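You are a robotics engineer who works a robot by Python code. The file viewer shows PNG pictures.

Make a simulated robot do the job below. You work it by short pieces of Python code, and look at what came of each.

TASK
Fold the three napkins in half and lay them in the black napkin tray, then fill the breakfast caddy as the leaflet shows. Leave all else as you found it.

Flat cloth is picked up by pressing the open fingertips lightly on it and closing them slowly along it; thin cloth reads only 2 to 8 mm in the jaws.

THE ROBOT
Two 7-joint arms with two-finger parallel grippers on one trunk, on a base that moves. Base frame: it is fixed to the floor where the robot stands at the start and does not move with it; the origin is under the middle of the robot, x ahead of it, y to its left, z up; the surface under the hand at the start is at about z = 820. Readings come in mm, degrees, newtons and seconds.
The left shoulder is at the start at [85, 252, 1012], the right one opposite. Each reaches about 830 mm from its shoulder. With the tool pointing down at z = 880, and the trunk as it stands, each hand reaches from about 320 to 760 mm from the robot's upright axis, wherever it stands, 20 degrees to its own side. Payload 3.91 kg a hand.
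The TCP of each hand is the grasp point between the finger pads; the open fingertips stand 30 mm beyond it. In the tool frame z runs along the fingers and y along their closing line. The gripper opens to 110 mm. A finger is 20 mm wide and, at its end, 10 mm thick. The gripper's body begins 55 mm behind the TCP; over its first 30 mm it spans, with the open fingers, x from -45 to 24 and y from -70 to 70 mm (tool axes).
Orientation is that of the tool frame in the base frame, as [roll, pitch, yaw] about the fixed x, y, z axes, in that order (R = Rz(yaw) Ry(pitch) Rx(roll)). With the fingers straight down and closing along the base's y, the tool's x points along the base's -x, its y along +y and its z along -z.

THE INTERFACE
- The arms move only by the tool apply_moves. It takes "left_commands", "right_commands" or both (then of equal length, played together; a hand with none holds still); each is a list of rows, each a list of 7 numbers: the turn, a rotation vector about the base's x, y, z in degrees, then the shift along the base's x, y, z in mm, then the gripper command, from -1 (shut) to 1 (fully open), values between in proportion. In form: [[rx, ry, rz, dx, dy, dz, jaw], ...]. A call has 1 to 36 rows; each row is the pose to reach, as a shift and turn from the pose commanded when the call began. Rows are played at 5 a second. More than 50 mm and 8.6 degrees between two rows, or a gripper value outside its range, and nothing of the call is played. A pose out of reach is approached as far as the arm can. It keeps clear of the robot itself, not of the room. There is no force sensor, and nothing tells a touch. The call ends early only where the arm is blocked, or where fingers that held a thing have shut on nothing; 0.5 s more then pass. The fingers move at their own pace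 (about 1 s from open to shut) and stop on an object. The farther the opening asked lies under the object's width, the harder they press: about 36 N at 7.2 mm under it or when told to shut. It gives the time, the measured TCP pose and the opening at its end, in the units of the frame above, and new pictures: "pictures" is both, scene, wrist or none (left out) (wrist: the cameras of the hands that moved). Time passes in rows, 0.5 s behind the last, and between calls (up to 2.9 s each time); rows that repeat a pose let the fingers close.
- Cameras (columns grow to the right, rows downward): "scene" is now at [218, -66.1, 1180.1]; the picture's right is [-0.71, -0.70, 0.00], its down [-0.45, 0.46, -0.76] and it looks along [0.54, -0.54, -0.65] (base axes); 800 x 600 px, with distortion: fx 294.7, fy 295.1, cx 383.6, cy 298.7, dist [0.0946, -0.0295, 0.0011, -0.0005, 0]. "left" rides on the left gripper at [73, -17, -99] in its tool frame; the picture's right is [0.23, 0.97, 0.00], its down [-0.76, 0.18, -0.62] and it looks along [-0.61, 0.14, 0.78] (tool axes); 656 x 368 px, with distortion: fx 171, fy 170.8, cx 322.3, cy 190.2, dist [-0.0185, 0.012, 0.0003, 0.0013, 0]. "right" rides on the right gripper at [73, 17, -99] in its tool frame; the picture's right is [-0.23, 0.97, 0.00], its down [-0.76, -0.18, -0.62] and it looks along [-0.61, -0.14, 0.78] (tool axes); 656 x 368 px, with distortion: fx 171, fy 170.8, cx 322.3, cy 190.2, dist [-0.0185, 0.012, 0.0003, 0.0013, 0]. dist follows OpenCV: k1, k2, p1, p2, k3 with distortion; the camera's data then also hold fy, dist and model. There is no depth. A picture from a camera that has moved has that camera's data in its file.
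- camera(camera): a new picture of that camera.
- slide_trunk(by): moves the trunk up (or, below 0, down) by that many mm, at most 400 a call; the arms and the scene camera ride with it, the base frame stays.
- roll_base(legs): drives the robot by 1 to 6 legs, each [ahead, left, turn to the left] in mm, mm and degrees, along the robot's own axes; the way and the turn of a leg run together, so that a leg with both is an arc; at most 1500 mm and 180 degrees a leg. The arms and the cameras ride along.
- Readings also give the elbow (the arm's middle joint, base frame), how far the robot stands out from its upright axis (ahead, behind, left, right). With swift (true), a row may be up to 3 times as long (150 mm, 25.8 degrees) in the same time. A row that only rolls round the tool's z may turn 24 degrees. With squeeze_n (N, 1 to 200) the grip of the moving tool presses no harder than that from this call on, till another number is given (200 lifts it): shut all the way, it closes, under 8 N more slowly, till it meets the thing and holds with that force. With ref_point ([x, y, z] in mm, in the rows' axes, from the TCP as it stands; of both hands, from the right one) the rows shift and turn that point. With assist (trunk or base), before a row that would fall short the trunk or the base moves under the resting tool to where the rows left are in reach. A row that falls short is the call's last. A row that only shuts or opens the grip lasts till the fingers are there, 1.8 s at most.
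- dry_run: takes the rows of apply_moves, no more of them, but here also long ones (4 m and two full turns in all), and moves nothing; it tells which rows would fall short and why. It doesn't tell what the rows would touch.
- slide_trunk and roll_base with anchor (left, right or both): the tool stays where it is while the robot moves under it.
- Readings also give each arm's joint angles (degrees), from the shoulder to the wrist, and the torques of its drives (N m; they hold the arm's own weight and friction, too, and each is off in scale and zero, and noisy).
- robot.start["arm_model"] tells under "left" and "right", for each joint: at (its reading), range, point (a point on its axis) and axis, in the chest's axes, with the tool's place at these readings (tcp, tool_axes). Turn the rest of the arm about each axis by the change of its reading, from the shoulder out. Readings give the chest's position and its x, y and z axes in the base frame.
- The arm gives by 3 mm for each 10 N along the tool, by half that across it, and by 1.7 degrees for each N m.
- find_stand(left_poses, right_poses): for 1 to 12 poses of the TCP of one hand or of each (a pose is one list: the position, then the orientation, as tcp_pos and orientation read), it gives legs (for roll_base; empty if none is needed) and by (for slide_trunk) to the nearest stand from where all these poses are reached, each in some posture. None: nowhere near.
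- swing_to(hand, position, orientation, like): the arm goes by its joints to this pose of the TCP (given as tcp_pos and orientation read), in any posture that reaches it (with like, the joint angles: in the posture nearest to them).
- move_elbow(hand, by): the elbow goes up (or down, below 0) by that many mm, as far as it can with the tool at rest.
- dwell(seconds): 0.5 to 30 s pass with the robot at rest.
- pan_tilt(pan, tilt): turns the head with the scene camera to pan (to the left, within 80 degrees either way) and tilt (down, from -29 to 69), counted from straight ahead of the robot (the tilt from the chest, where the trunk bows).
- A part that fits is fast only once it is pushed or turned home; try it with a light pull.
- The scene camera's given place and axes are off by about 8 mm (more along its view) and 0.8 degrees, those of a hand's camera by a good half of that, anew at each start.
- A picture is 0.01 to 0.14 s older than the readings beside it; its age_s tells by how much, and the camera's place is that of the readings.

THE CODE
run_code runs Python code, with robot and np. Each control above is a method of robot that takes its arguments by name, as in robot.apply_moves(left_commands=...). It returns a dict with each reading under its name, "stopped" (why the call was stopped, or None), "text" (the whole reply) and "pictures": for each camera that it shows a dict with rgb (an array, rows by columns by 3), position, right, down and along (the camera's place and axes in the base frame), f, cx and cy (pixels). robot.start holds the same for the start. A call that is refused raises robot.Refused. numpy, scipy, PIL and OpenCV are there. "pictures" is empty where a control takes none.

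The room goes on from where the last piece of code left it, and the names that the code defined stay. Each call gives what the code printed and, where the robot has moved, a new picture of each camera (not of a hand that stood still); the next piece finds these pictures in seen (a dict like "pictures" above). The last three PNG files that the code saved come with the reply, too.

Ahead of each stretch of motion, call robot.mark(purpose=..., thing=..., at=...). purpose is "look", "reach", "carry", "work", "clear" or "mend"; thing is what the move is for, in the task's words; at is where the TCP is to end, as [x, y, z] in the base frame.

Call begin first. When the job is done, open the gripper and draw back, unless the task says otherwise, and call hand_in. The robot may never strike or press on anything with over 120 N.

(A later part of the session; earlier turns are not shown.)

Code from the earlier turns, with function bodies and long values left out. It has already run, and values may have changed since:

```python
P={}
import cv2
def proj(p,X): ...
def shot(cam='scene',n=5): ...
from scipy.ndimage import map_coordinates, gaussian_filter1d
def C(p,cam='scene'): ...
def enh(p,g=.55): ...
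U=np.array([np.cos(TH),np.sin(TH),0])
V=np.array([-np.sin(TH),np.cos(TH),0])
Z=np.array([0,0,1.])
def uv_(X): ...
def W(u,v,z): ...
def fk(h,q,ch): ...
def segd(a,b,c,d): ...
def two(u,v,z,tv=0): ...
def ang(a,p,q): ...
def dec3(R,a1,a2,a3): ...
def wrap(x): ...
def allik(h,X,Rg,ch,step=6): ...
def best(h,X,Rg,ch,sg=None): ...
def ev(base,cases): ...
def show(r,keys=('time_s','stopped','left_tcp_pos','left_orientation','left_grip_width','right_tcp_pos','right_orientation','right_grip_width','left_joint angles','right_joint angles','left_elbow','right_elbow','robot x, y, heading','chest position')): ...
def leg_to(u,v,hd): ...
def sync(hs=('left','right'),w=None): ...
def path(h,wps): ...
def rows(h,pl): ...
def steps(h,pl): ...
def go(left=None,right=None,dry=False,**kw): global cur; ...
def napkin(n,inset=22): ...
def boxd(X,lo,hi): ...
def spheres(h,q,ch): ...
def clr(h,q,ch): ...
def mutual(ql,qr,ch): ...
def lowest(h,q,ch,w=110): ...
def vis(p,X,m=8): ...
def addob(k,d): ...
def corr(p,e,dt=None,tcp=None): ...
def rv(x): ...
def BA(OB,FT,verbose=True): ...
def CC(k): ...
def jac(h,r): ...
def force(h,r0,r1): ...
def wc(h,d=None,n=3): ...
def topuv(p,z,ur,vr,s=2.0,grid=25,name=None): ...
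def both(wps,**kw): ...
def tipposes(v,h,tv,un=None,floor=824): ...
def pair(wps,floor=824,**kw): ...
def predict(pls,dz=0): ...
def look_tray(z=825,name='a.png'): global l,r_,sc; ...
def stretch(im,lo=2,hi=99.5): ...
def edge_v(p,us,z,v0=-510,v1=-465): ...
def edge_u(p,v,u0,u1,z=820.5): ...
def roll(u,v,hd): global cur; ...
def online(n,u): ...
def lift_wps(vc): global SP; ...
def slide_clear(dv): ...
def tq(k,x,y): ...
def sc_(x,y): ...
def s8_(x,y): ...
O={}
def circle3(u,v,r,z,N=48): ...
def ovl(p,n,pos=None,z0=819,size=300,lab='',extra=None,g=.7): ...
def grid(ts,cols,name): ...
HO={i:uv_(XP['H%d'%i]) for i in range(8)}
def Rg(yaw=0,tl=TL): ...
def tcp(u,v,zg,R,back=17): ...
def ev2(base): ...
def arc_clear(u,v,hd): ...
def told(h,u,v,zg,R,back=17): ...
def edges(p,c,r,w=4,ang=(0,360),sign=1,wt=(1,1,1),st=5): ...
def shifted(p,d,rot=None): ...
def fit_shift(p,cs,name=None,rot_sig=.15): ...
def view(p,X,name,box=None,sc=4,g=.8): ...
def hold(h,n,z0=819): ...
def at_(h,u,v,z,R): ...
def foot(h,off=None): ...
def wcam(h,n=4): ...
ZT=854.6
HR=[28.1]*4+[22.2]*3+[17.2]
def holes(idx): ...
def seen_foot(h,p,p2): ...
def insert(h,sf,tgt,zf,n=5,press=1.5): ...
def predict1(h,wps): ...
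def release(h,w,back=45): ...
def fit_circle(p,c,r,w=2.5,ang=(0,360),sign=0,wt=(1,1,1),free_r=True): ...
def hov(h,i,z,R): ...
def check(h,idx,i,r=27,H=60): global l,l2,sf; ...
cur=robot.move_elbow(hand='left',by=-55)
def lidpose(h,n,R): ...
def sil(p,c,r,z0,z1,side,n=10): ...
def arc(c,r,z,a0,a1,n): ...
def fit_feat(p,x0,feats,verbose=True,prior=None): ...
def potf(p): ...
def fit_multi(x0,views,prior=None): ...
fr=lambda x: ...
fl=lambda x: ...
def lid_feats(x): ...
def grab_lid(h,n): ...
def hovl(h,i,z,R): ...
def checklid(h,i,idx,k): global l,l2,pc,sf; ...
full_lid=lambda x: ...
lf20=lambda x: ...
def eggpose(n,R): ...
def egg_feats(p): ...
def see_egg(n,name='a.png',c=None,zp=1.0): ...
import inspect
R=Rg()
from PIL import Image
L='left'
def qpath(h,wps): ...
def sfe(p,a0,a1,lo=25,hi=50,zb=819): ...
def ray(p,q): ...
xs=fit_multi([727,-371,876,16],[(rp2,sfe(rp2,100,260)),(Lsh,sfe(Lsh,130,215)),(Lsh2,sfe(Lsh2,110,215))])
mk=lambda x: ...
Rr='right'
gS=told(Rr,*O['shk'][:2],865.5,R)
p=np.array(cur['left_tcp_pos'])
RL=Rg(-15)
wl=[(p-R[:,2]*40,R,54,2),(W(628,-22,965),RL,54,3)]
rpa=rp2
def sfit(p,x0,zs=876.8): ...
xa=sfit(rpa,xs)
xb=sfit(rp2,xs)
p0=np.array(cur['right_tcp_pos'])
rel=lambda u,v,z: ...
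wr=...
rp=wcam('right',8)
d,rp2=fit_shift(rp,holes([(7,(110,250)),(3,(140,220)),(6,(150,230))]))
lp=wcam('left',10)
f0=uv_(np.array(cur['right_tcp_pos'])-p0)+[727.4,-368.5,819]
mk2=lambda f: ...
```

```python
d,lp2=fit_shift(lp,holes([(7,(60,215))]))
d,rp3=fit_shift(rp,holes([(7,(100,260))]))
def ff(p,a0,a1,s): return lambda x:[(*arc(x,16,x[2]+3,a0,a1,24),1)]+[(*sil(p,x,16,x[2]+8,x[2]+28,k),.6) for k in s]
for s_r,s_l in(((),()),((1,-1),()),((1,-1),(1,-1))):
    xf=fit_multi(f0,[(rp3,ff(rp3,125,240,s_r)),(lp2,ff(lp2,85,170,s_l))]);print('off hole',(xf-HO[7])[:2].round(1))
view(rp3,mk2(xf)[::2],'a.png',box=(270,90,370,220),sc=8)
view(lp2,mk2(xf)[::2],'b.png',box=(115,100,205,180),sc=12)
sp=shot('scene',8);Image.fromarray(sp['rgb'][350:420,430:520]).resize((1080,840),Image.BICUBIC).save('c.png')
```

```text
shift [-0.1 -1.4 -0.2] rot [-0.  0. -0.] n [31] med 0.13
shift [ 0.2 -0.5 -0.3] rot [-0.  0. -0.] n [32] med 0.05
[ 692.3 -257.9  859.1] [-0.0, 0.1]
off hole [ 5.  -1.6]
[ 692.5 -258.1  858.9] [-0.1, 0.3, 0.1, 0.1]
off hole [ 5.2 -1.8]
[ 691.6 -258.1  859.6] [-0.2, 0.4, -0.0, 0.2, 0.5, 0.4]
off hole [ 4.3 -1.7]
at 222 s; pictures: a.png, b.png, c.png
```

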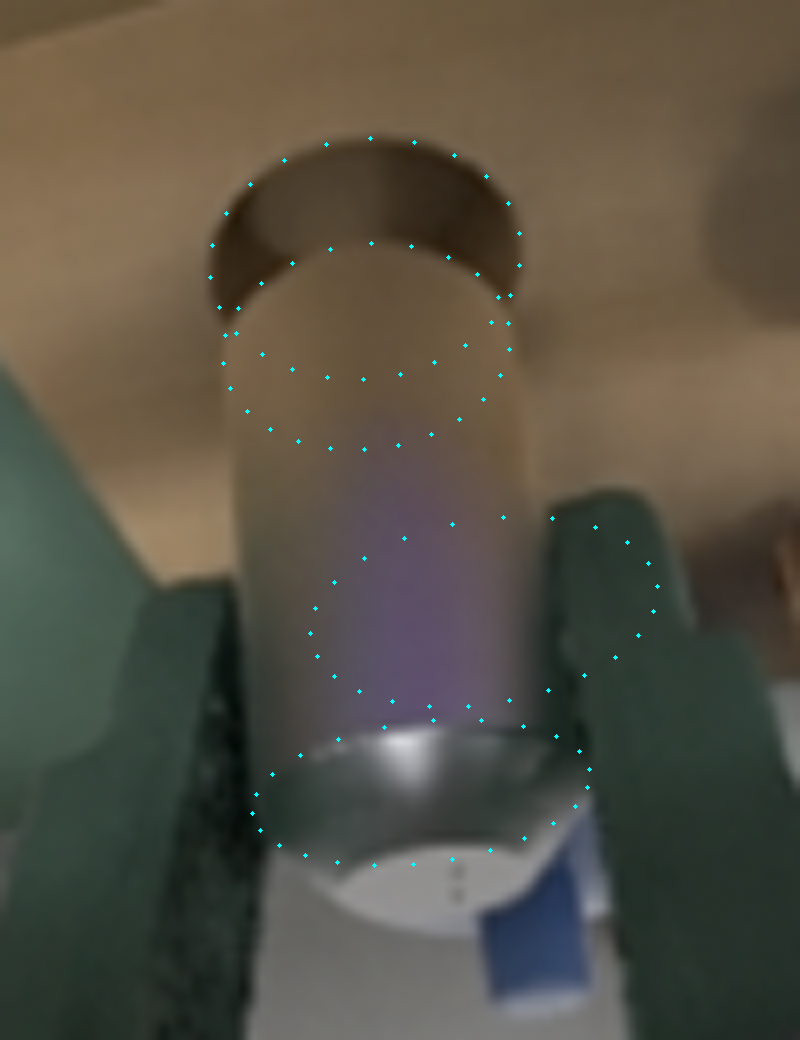

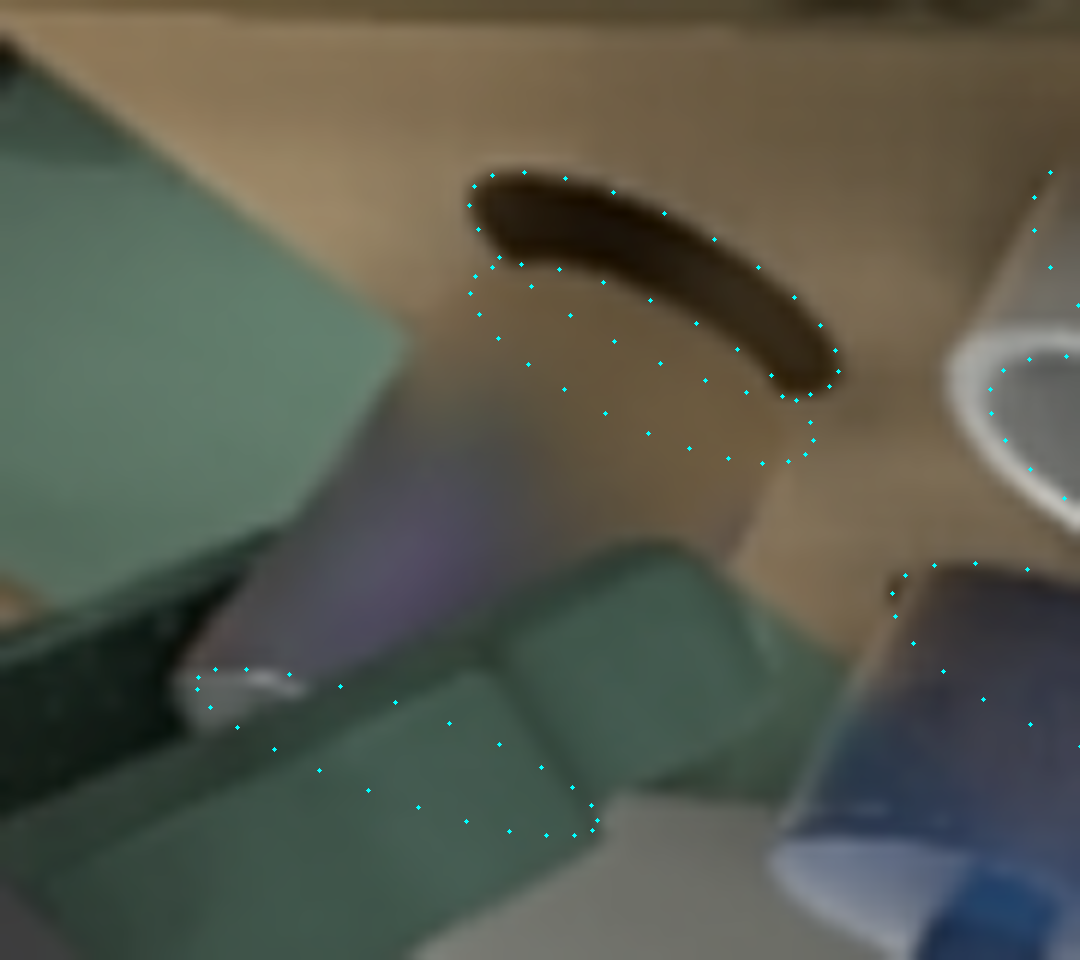

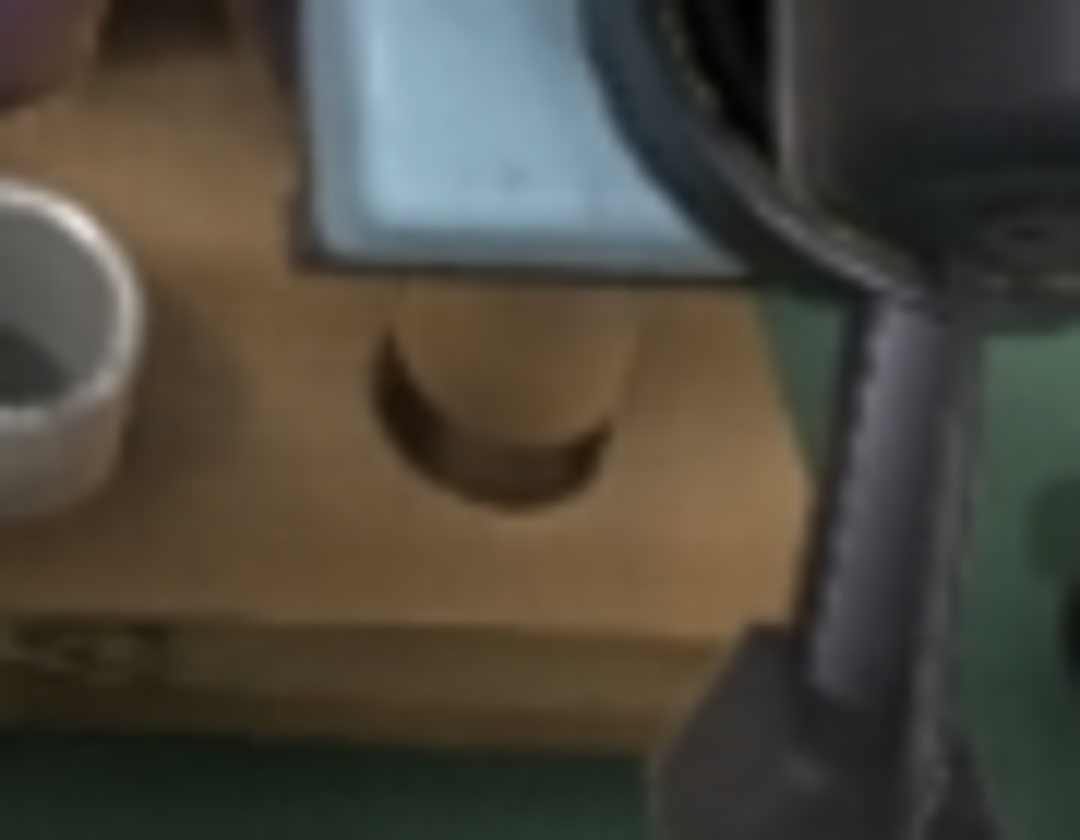

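```python
import matplotlib;matplotlib.use('Agg');import matplotlib.pyplot as plt
def prof(p,c,z0,z1,rs=np.arange(-28,28,.2)):
    cam=uv_(p['position']);d=np.array(c[:2])-cam[:2];d/=np.linalg.norm(d);n=np.array([-d[1],d[0]])
    zs=np.arange(z1,z0,-.2)
    X=np.array([[W(*(np.array(c[:2])+n*r),z) for r in rs] for z in zs]).reshape(-1,3);q=proj(p,X)
    im=np.stack([map_coordinates(p['rgb'][...,k].astype(float),[q[:,1],q[:,0]],order=3,mode='nearest') for k in range(3)],-1).reshape(len(zs),len(rs),3)
    return np.clip(im,0,255),n,rs,zs
sp=shot('scene',10)
print(type(C));
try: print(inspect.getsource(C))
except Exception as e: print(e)
fig,ax=plt.subplots(1,2,figsize=(13,11))
for a,p in zip(ax,(rp3,lp2)):
    im,n,rs,zs=prof(p,HO[7],835,935);a.imshow((im/255)**.7,extent=(rs[0],rs[-1],zs[-1],zs[0]));a.set_title(str(n.round(2)))
    for r in(-16,16): a.axvline(r,c='c',lw=.4)
    a.set_xticks(range(-28,29,4))
plt.tight_layout();plt.savefig('a.png')
```

```text
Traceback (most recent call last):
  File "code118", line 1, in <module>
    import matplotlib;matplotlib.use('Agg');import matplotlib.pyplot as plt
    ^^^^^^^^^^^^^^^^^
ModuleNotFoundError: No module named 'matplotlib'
at 222 s; pictures: none, as the robot has not moved
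```

```python
def prof(p,c,z0,z1,rs=np.arange(-28,28,.1)):
    cam=uv_(p['position']);d=np.array(c[:2])-cam[:2];d/=np.linalg.norm(d);n=np.array([-d[1],d[0]])
    zs=np.arange(z1,z0,-.1)
    hz=np.array(c[:2])[None]+rs[:,None]*n;X=(hz[:,0,None]*U+hz[:,1,None]*V)[None]+zs[:,None,None]*Z+W(0,0,0)
    q=proj(p,X.reshape(-1,3))
    im=np.stack([map_coordinates(p['rgb'][...,k].astype(float),[q[:,1],q[:,0]],order=3,mode='nearest') for k in range(3)],-1).reshape(len(zs),len(rs),3)
    return np.clip(im,0,255),n,rs,zs
sp=shot('scene',10)
print(type(C))
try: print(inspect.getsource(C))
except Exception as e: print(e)
ims=[];PR={}
for k,p in (('r',rp3),('l',lp2)):
    im,n,rs,zs=PR[k]=prof(p,HO[7],830,930);print(n)
    o=(np.clip(im/200,0,1)**.8*255).astype(np.uint8).copy()
    for r in(-16,16): o[::8,int((r+28)*10)]=(0,255,255)
    for z in range(840,930,10): cv2.putText(o,str(z),(2,int((930-z)*10)),0,.4,(255,255,0),1)
    ims.append(o)
Image.fromarray(np.hstack(ims)).save('a.png')
```

```text
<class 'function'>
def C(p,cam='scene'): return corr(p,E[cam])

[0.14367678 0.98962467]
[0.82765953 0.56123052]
at 222 s; pictures: a.png
```

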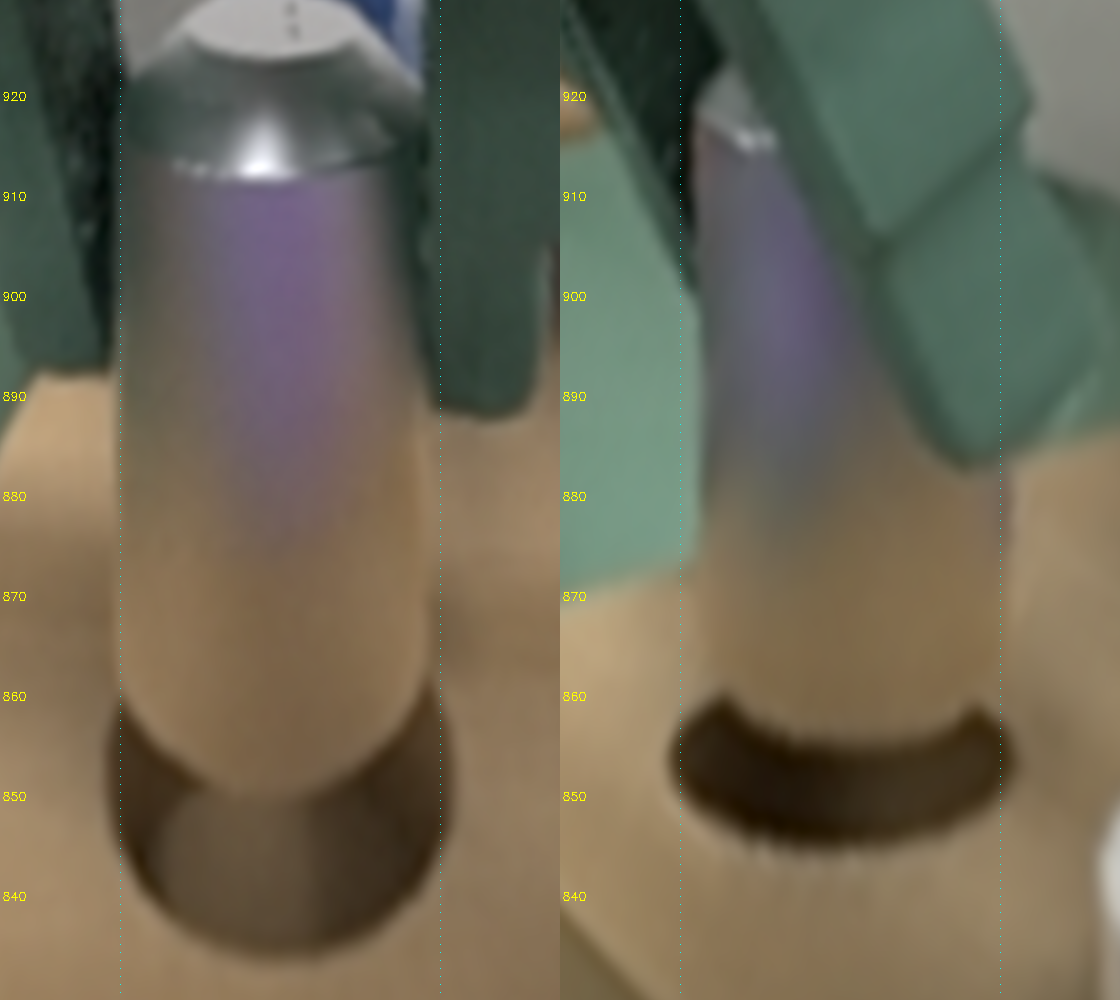

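```python
sf=np.array([HO[7][0]+2.3,HO[7][1]-1.1,861.3])
z=insert(Rr,sf,HO[7],834.5,n=6)
lp=wcam('left',8);rp=wcam('right',6)
f1=np.r_[HO[7][:2],834.5]
view(rp,mk2(f1)[::2],'a.png',box=(240,60,520,240),sc=4)
view(shifted(lp,np.array([-.1,-1.4,-.2]),np.zeros(3)),mk2(f1)[::2],'b.png',box=(100,80,260,190),sc=7)
```

```text
right uvz [ 680.2 -256.   900.4] err [ 0.6 -0.1  2. ] rot err [ 0.  -0.2 -0.1] w 30.8 q [119.4, 31.0, -108.4, 113.6, 56.7, -69.0, 85.9] elb [ 491. -535. 1156.] tq [13.52, 1.56, 5.98, -0.16, -0.28, 0.34, -0.12]
foot z 835.0 force [ 0.7 -0.2  1.7]
at 224 s; pictures: scene, right, a.png, b.png
```

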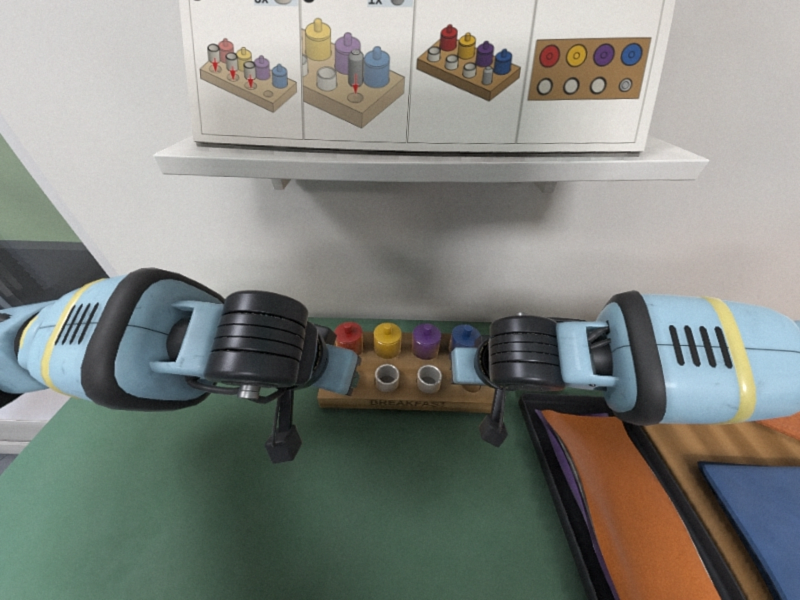

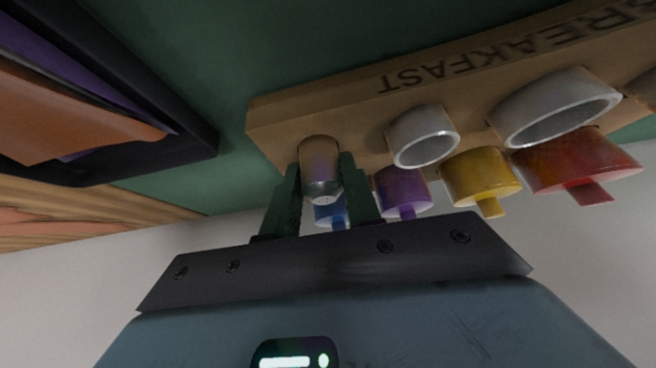

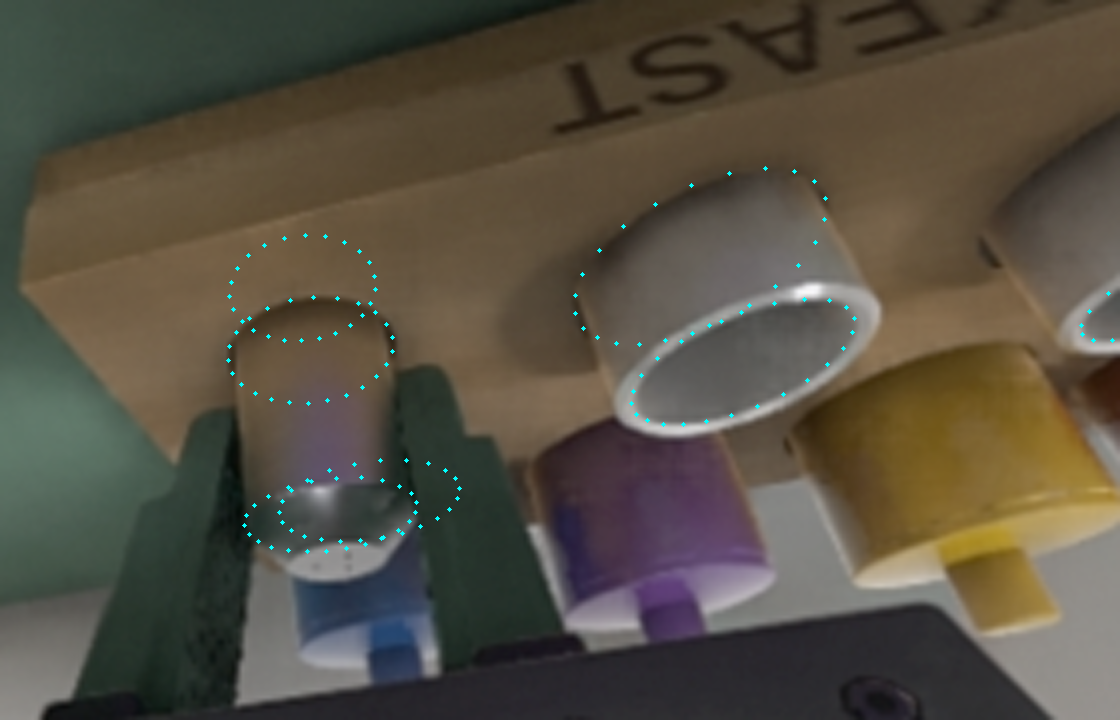

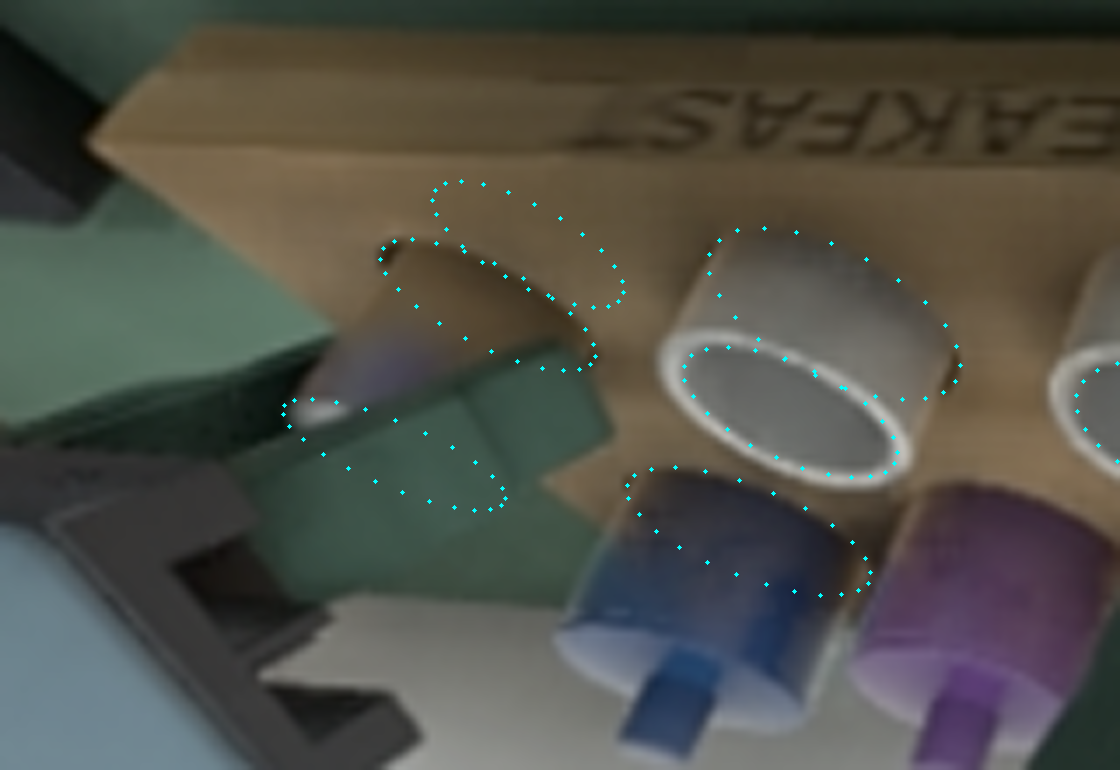

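```python
p=np.array(cur['right_tcp_pos'])
wr=[(p-R[:,2]*45,R,48,2),(W(625,-310,1000),R,110,3)]
wl=[(W(620,55,1000),RL,110,5)]
a=predict1(Rr,wr);b=predict1(L,wl);assert min(a,b)>15
robot.mark(purpose='clear',thing='shaker',at=wr[-1][0].tolist())
go(right=[(p,R,48,1)])
go(left=wl,right=wr)
sp=shot('scene',10);Image.fromarray(sp['rgb'][290:430,290:530]).resize((1320,770),Image.LANCZOS).save('a.png')
rp=wcam('right',8);lp=wcam('left',8)
Image.fromarray(enh(rp,.8)['rgb']).resize((1312,736),Image.LANCZOS).save('b.png')
Image.fromarray(enh(lp,.8)['rgb']).resize((1312,736),Image.LANCZOS).save('c.png')
```

```text
[86, 83, 84, 91, 100] mutual 89 (np.float64(35.2), np.float64(0.0))
[87, 91, 97, 103, 101] mutual 122 (np.float64(17.0), np.float64(0.0))
right uvz [ 680.3 -256.   900.5] err [0.1 0.  0.1] rot err [ 0.1  0.2 -0.1] w 47.9 q [119.5, 30.9, -108.3, 113.3, 57.4, -69.0, 85.4] elb [ 491. -535. 1156.] tq [15.11, 0.99, 6.43, -0.57, -0.31, 0.13, -0.18]
left uvz [619.7  54.9 999.9] err [-0.3 -0.1 -0.1] rot err [-0.  -0.1 -0.2] w 110.0 q [103.2, 55.9, -71.2, 140.0, -115.3, 92.2, -108.7] elb [ 502.  381. 1110.] tq [10.98, 1.0, 7.61, 0.38, -0.28, -0.05, 0.08]
right uvz [ 625.1 -309.9 1000.5] err [0.1 0.1 0.5] rot err [ 0.2 -0.3  0.2] w 109.5 q [131.7, 45.5, -103.4, 129.2, 69.3, -75.4, 81.0] elb [ 430. -599. 1209.] tq [12.11, 0.16, 6.31, -2.07, -0.3, 0.11, -0.11]
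at 226 s; pictures: scene, right, left, a.png, b.png, c.png
```

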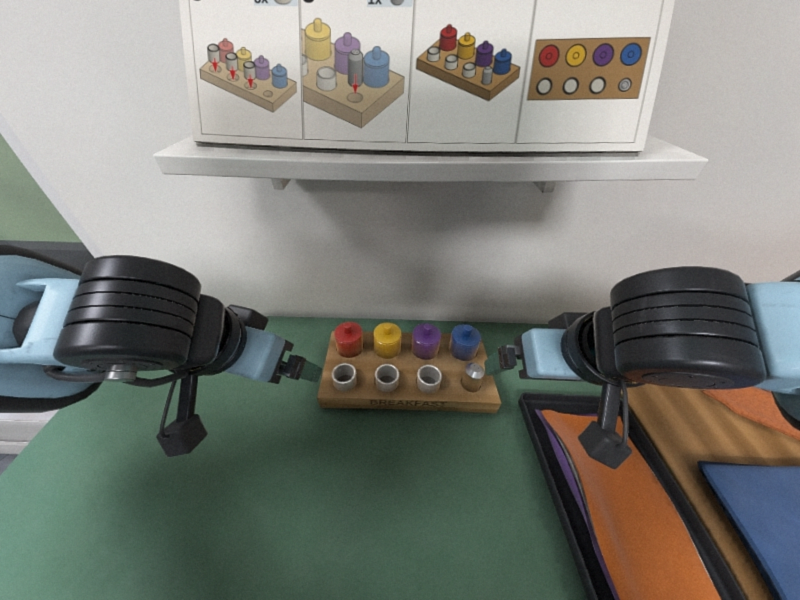

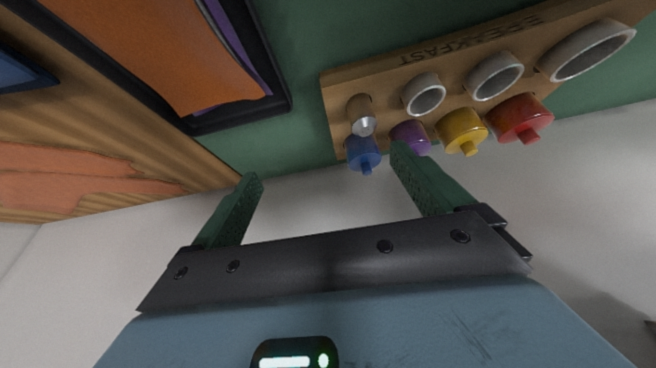

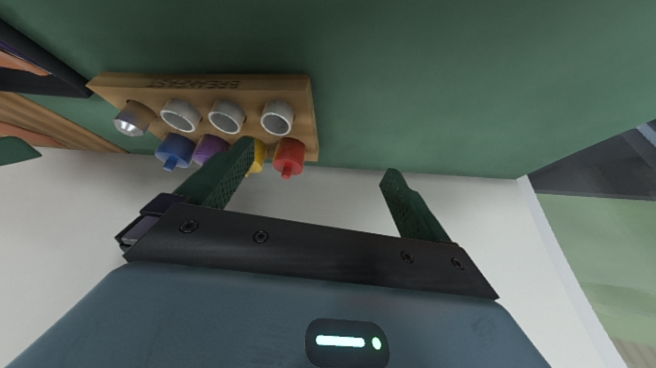

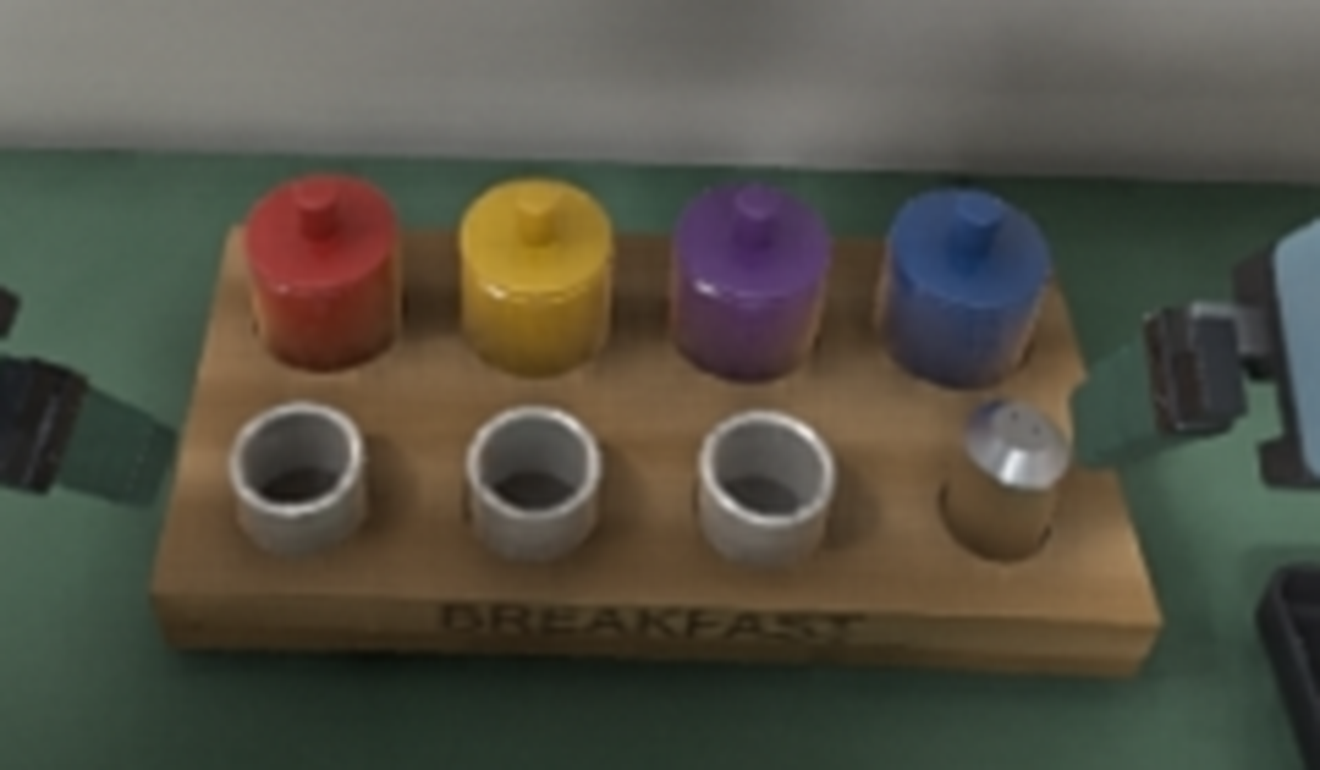

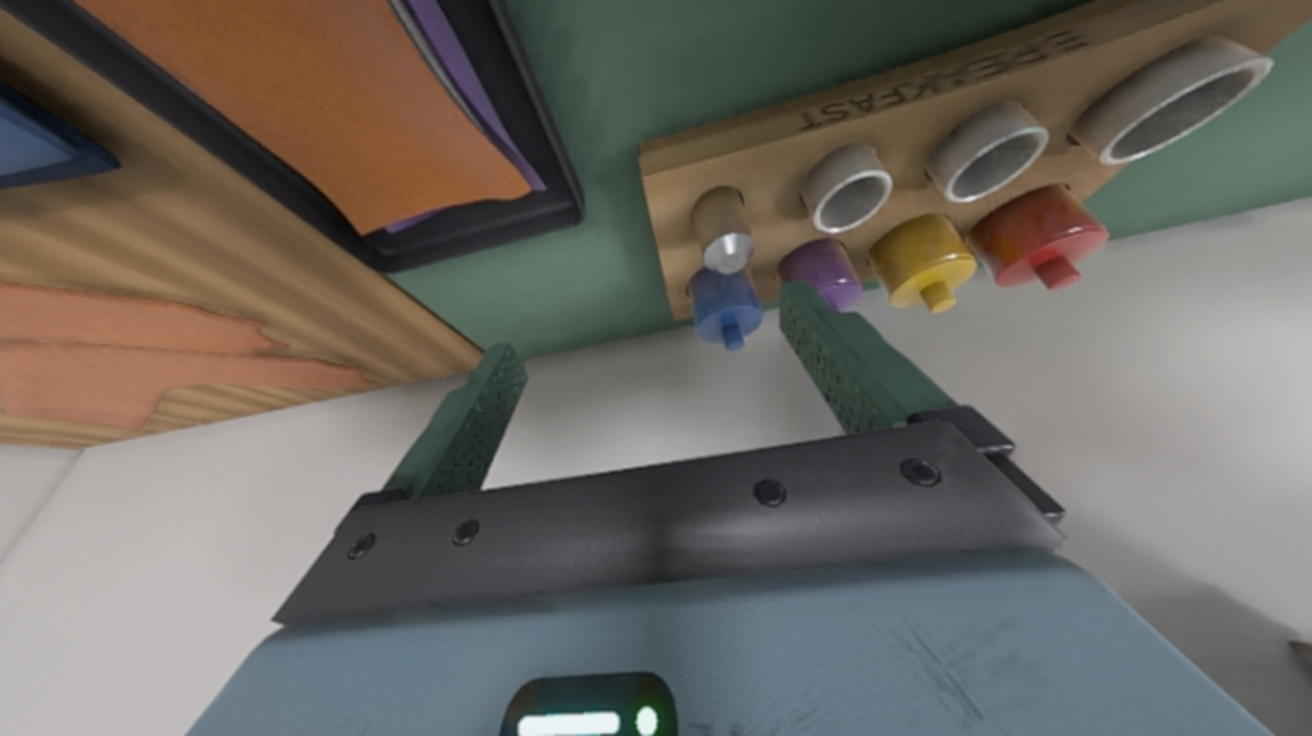

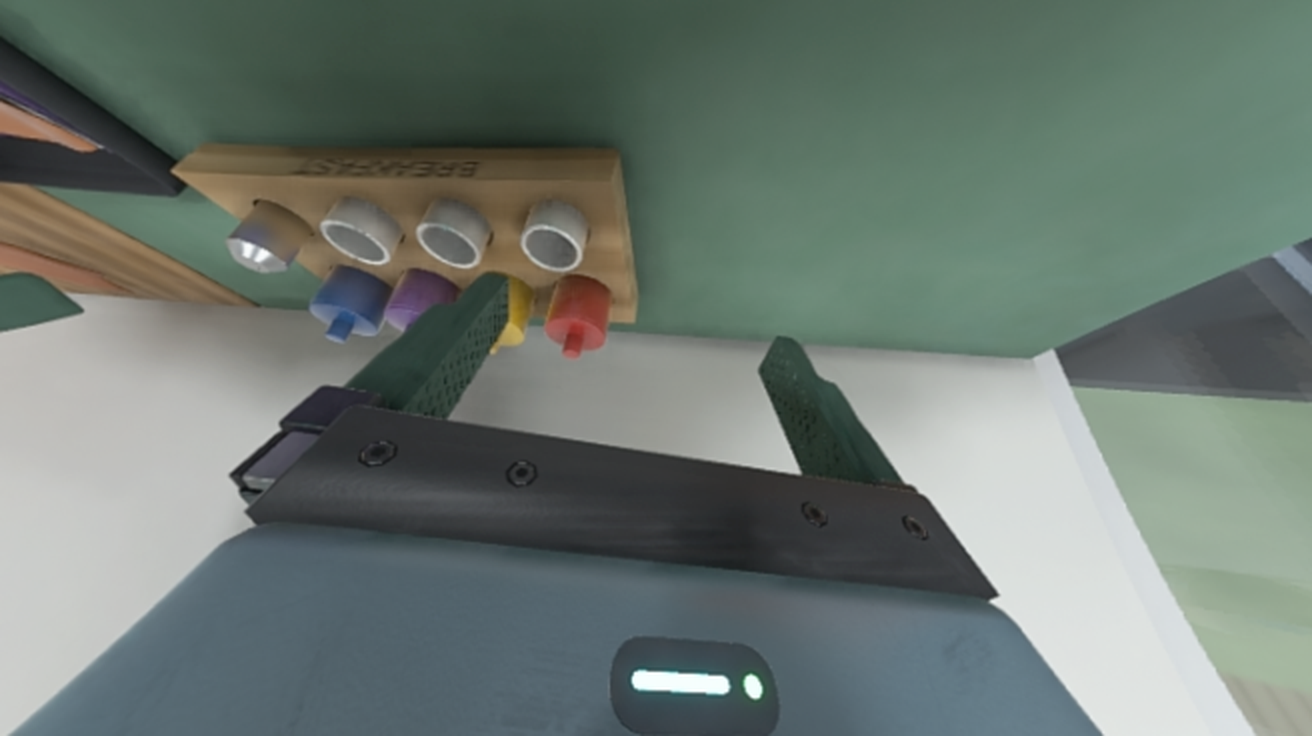

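```python
M=np.vstack([circle3(*HO[j][:2],7,919)[::3] for j in range(4)]+[circle3(*HO[j][:2],27,899)[::2] for j in range(4)]+[circle3(*HO[j][:2],19.5,878.5)[::2] for j in(4,5,6)]+[circle3(*HO[7][:2],16,892.3)[::2]])
view(rp,M,'a.png',box=(330,10,650,190),sc=4)
view(C(sp),M,'b.png',box=(310,305,510,420),sc=6)
print(list(P.keys()))
Image.fromarray(sp['rgb'][0:160,175:675]).resize((1500,480),Image.LANCZOS).save('c.png')
```

```text
['s0', 'l0', 'r0', 's1', 's2', 's3', 's4', 's5', 'l2', 'r2', 's6', 'l3', 'r4', 'r5', 'l5', 's7', 'l6', 'r6', 'l7', 'r7', 's8', 's9', 'l8', 'r8', 'sa', 'sb', 'l9', 'sc', 'sd', 'se', 'la', 'ra']
at 226 s; pictures: a.png, b.png, c.png
```

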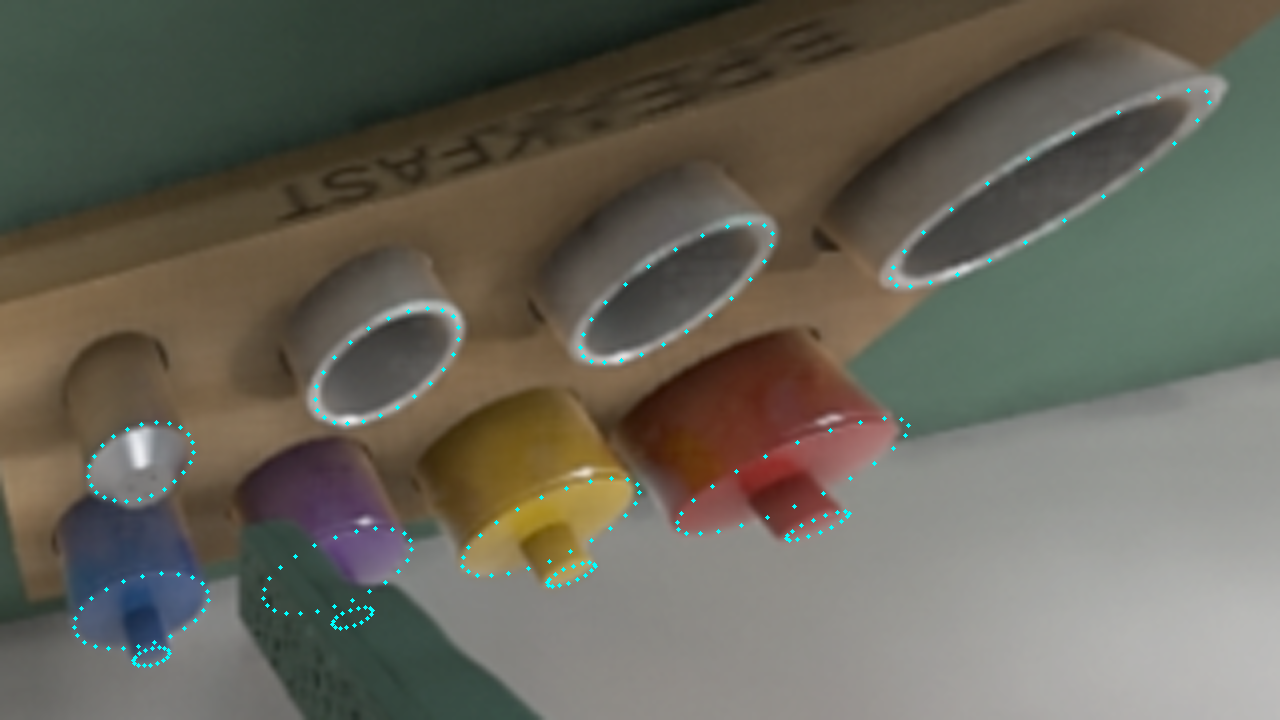

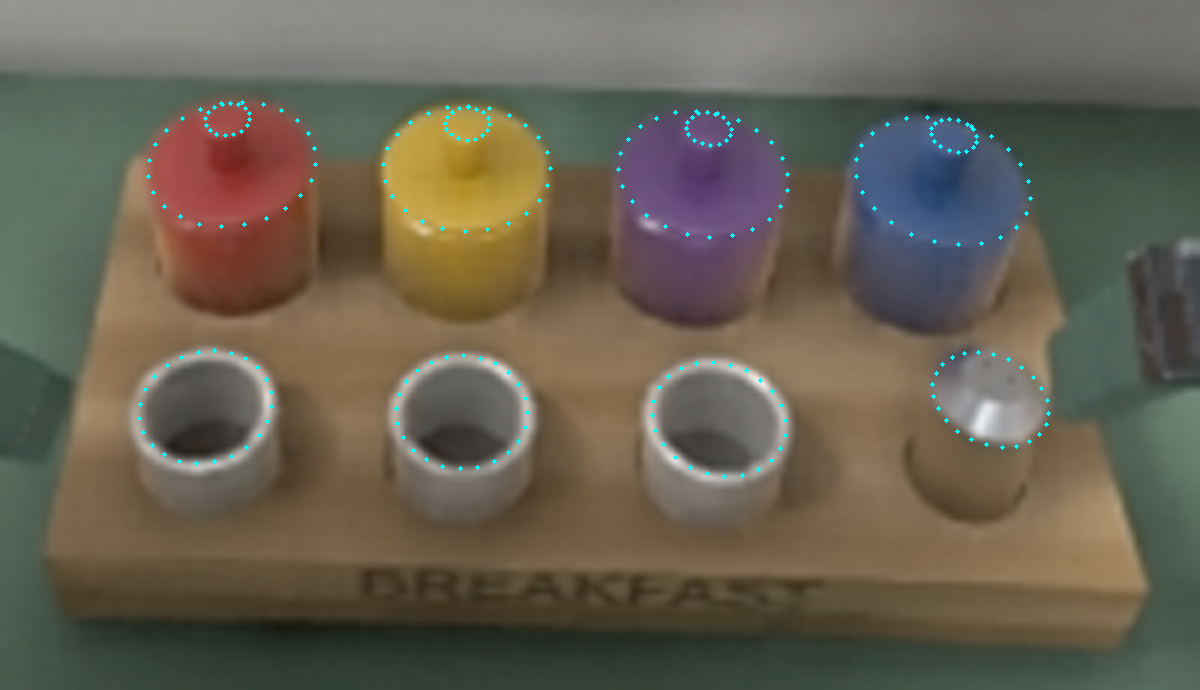

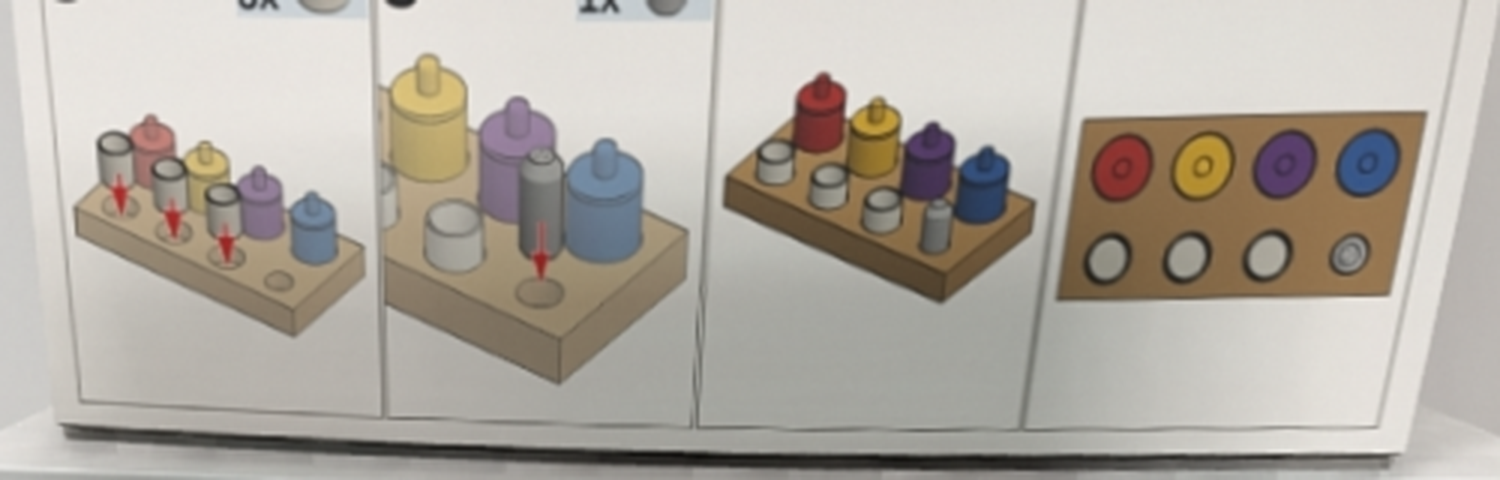

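Request:
hand_in()

```text
Handed in.
```

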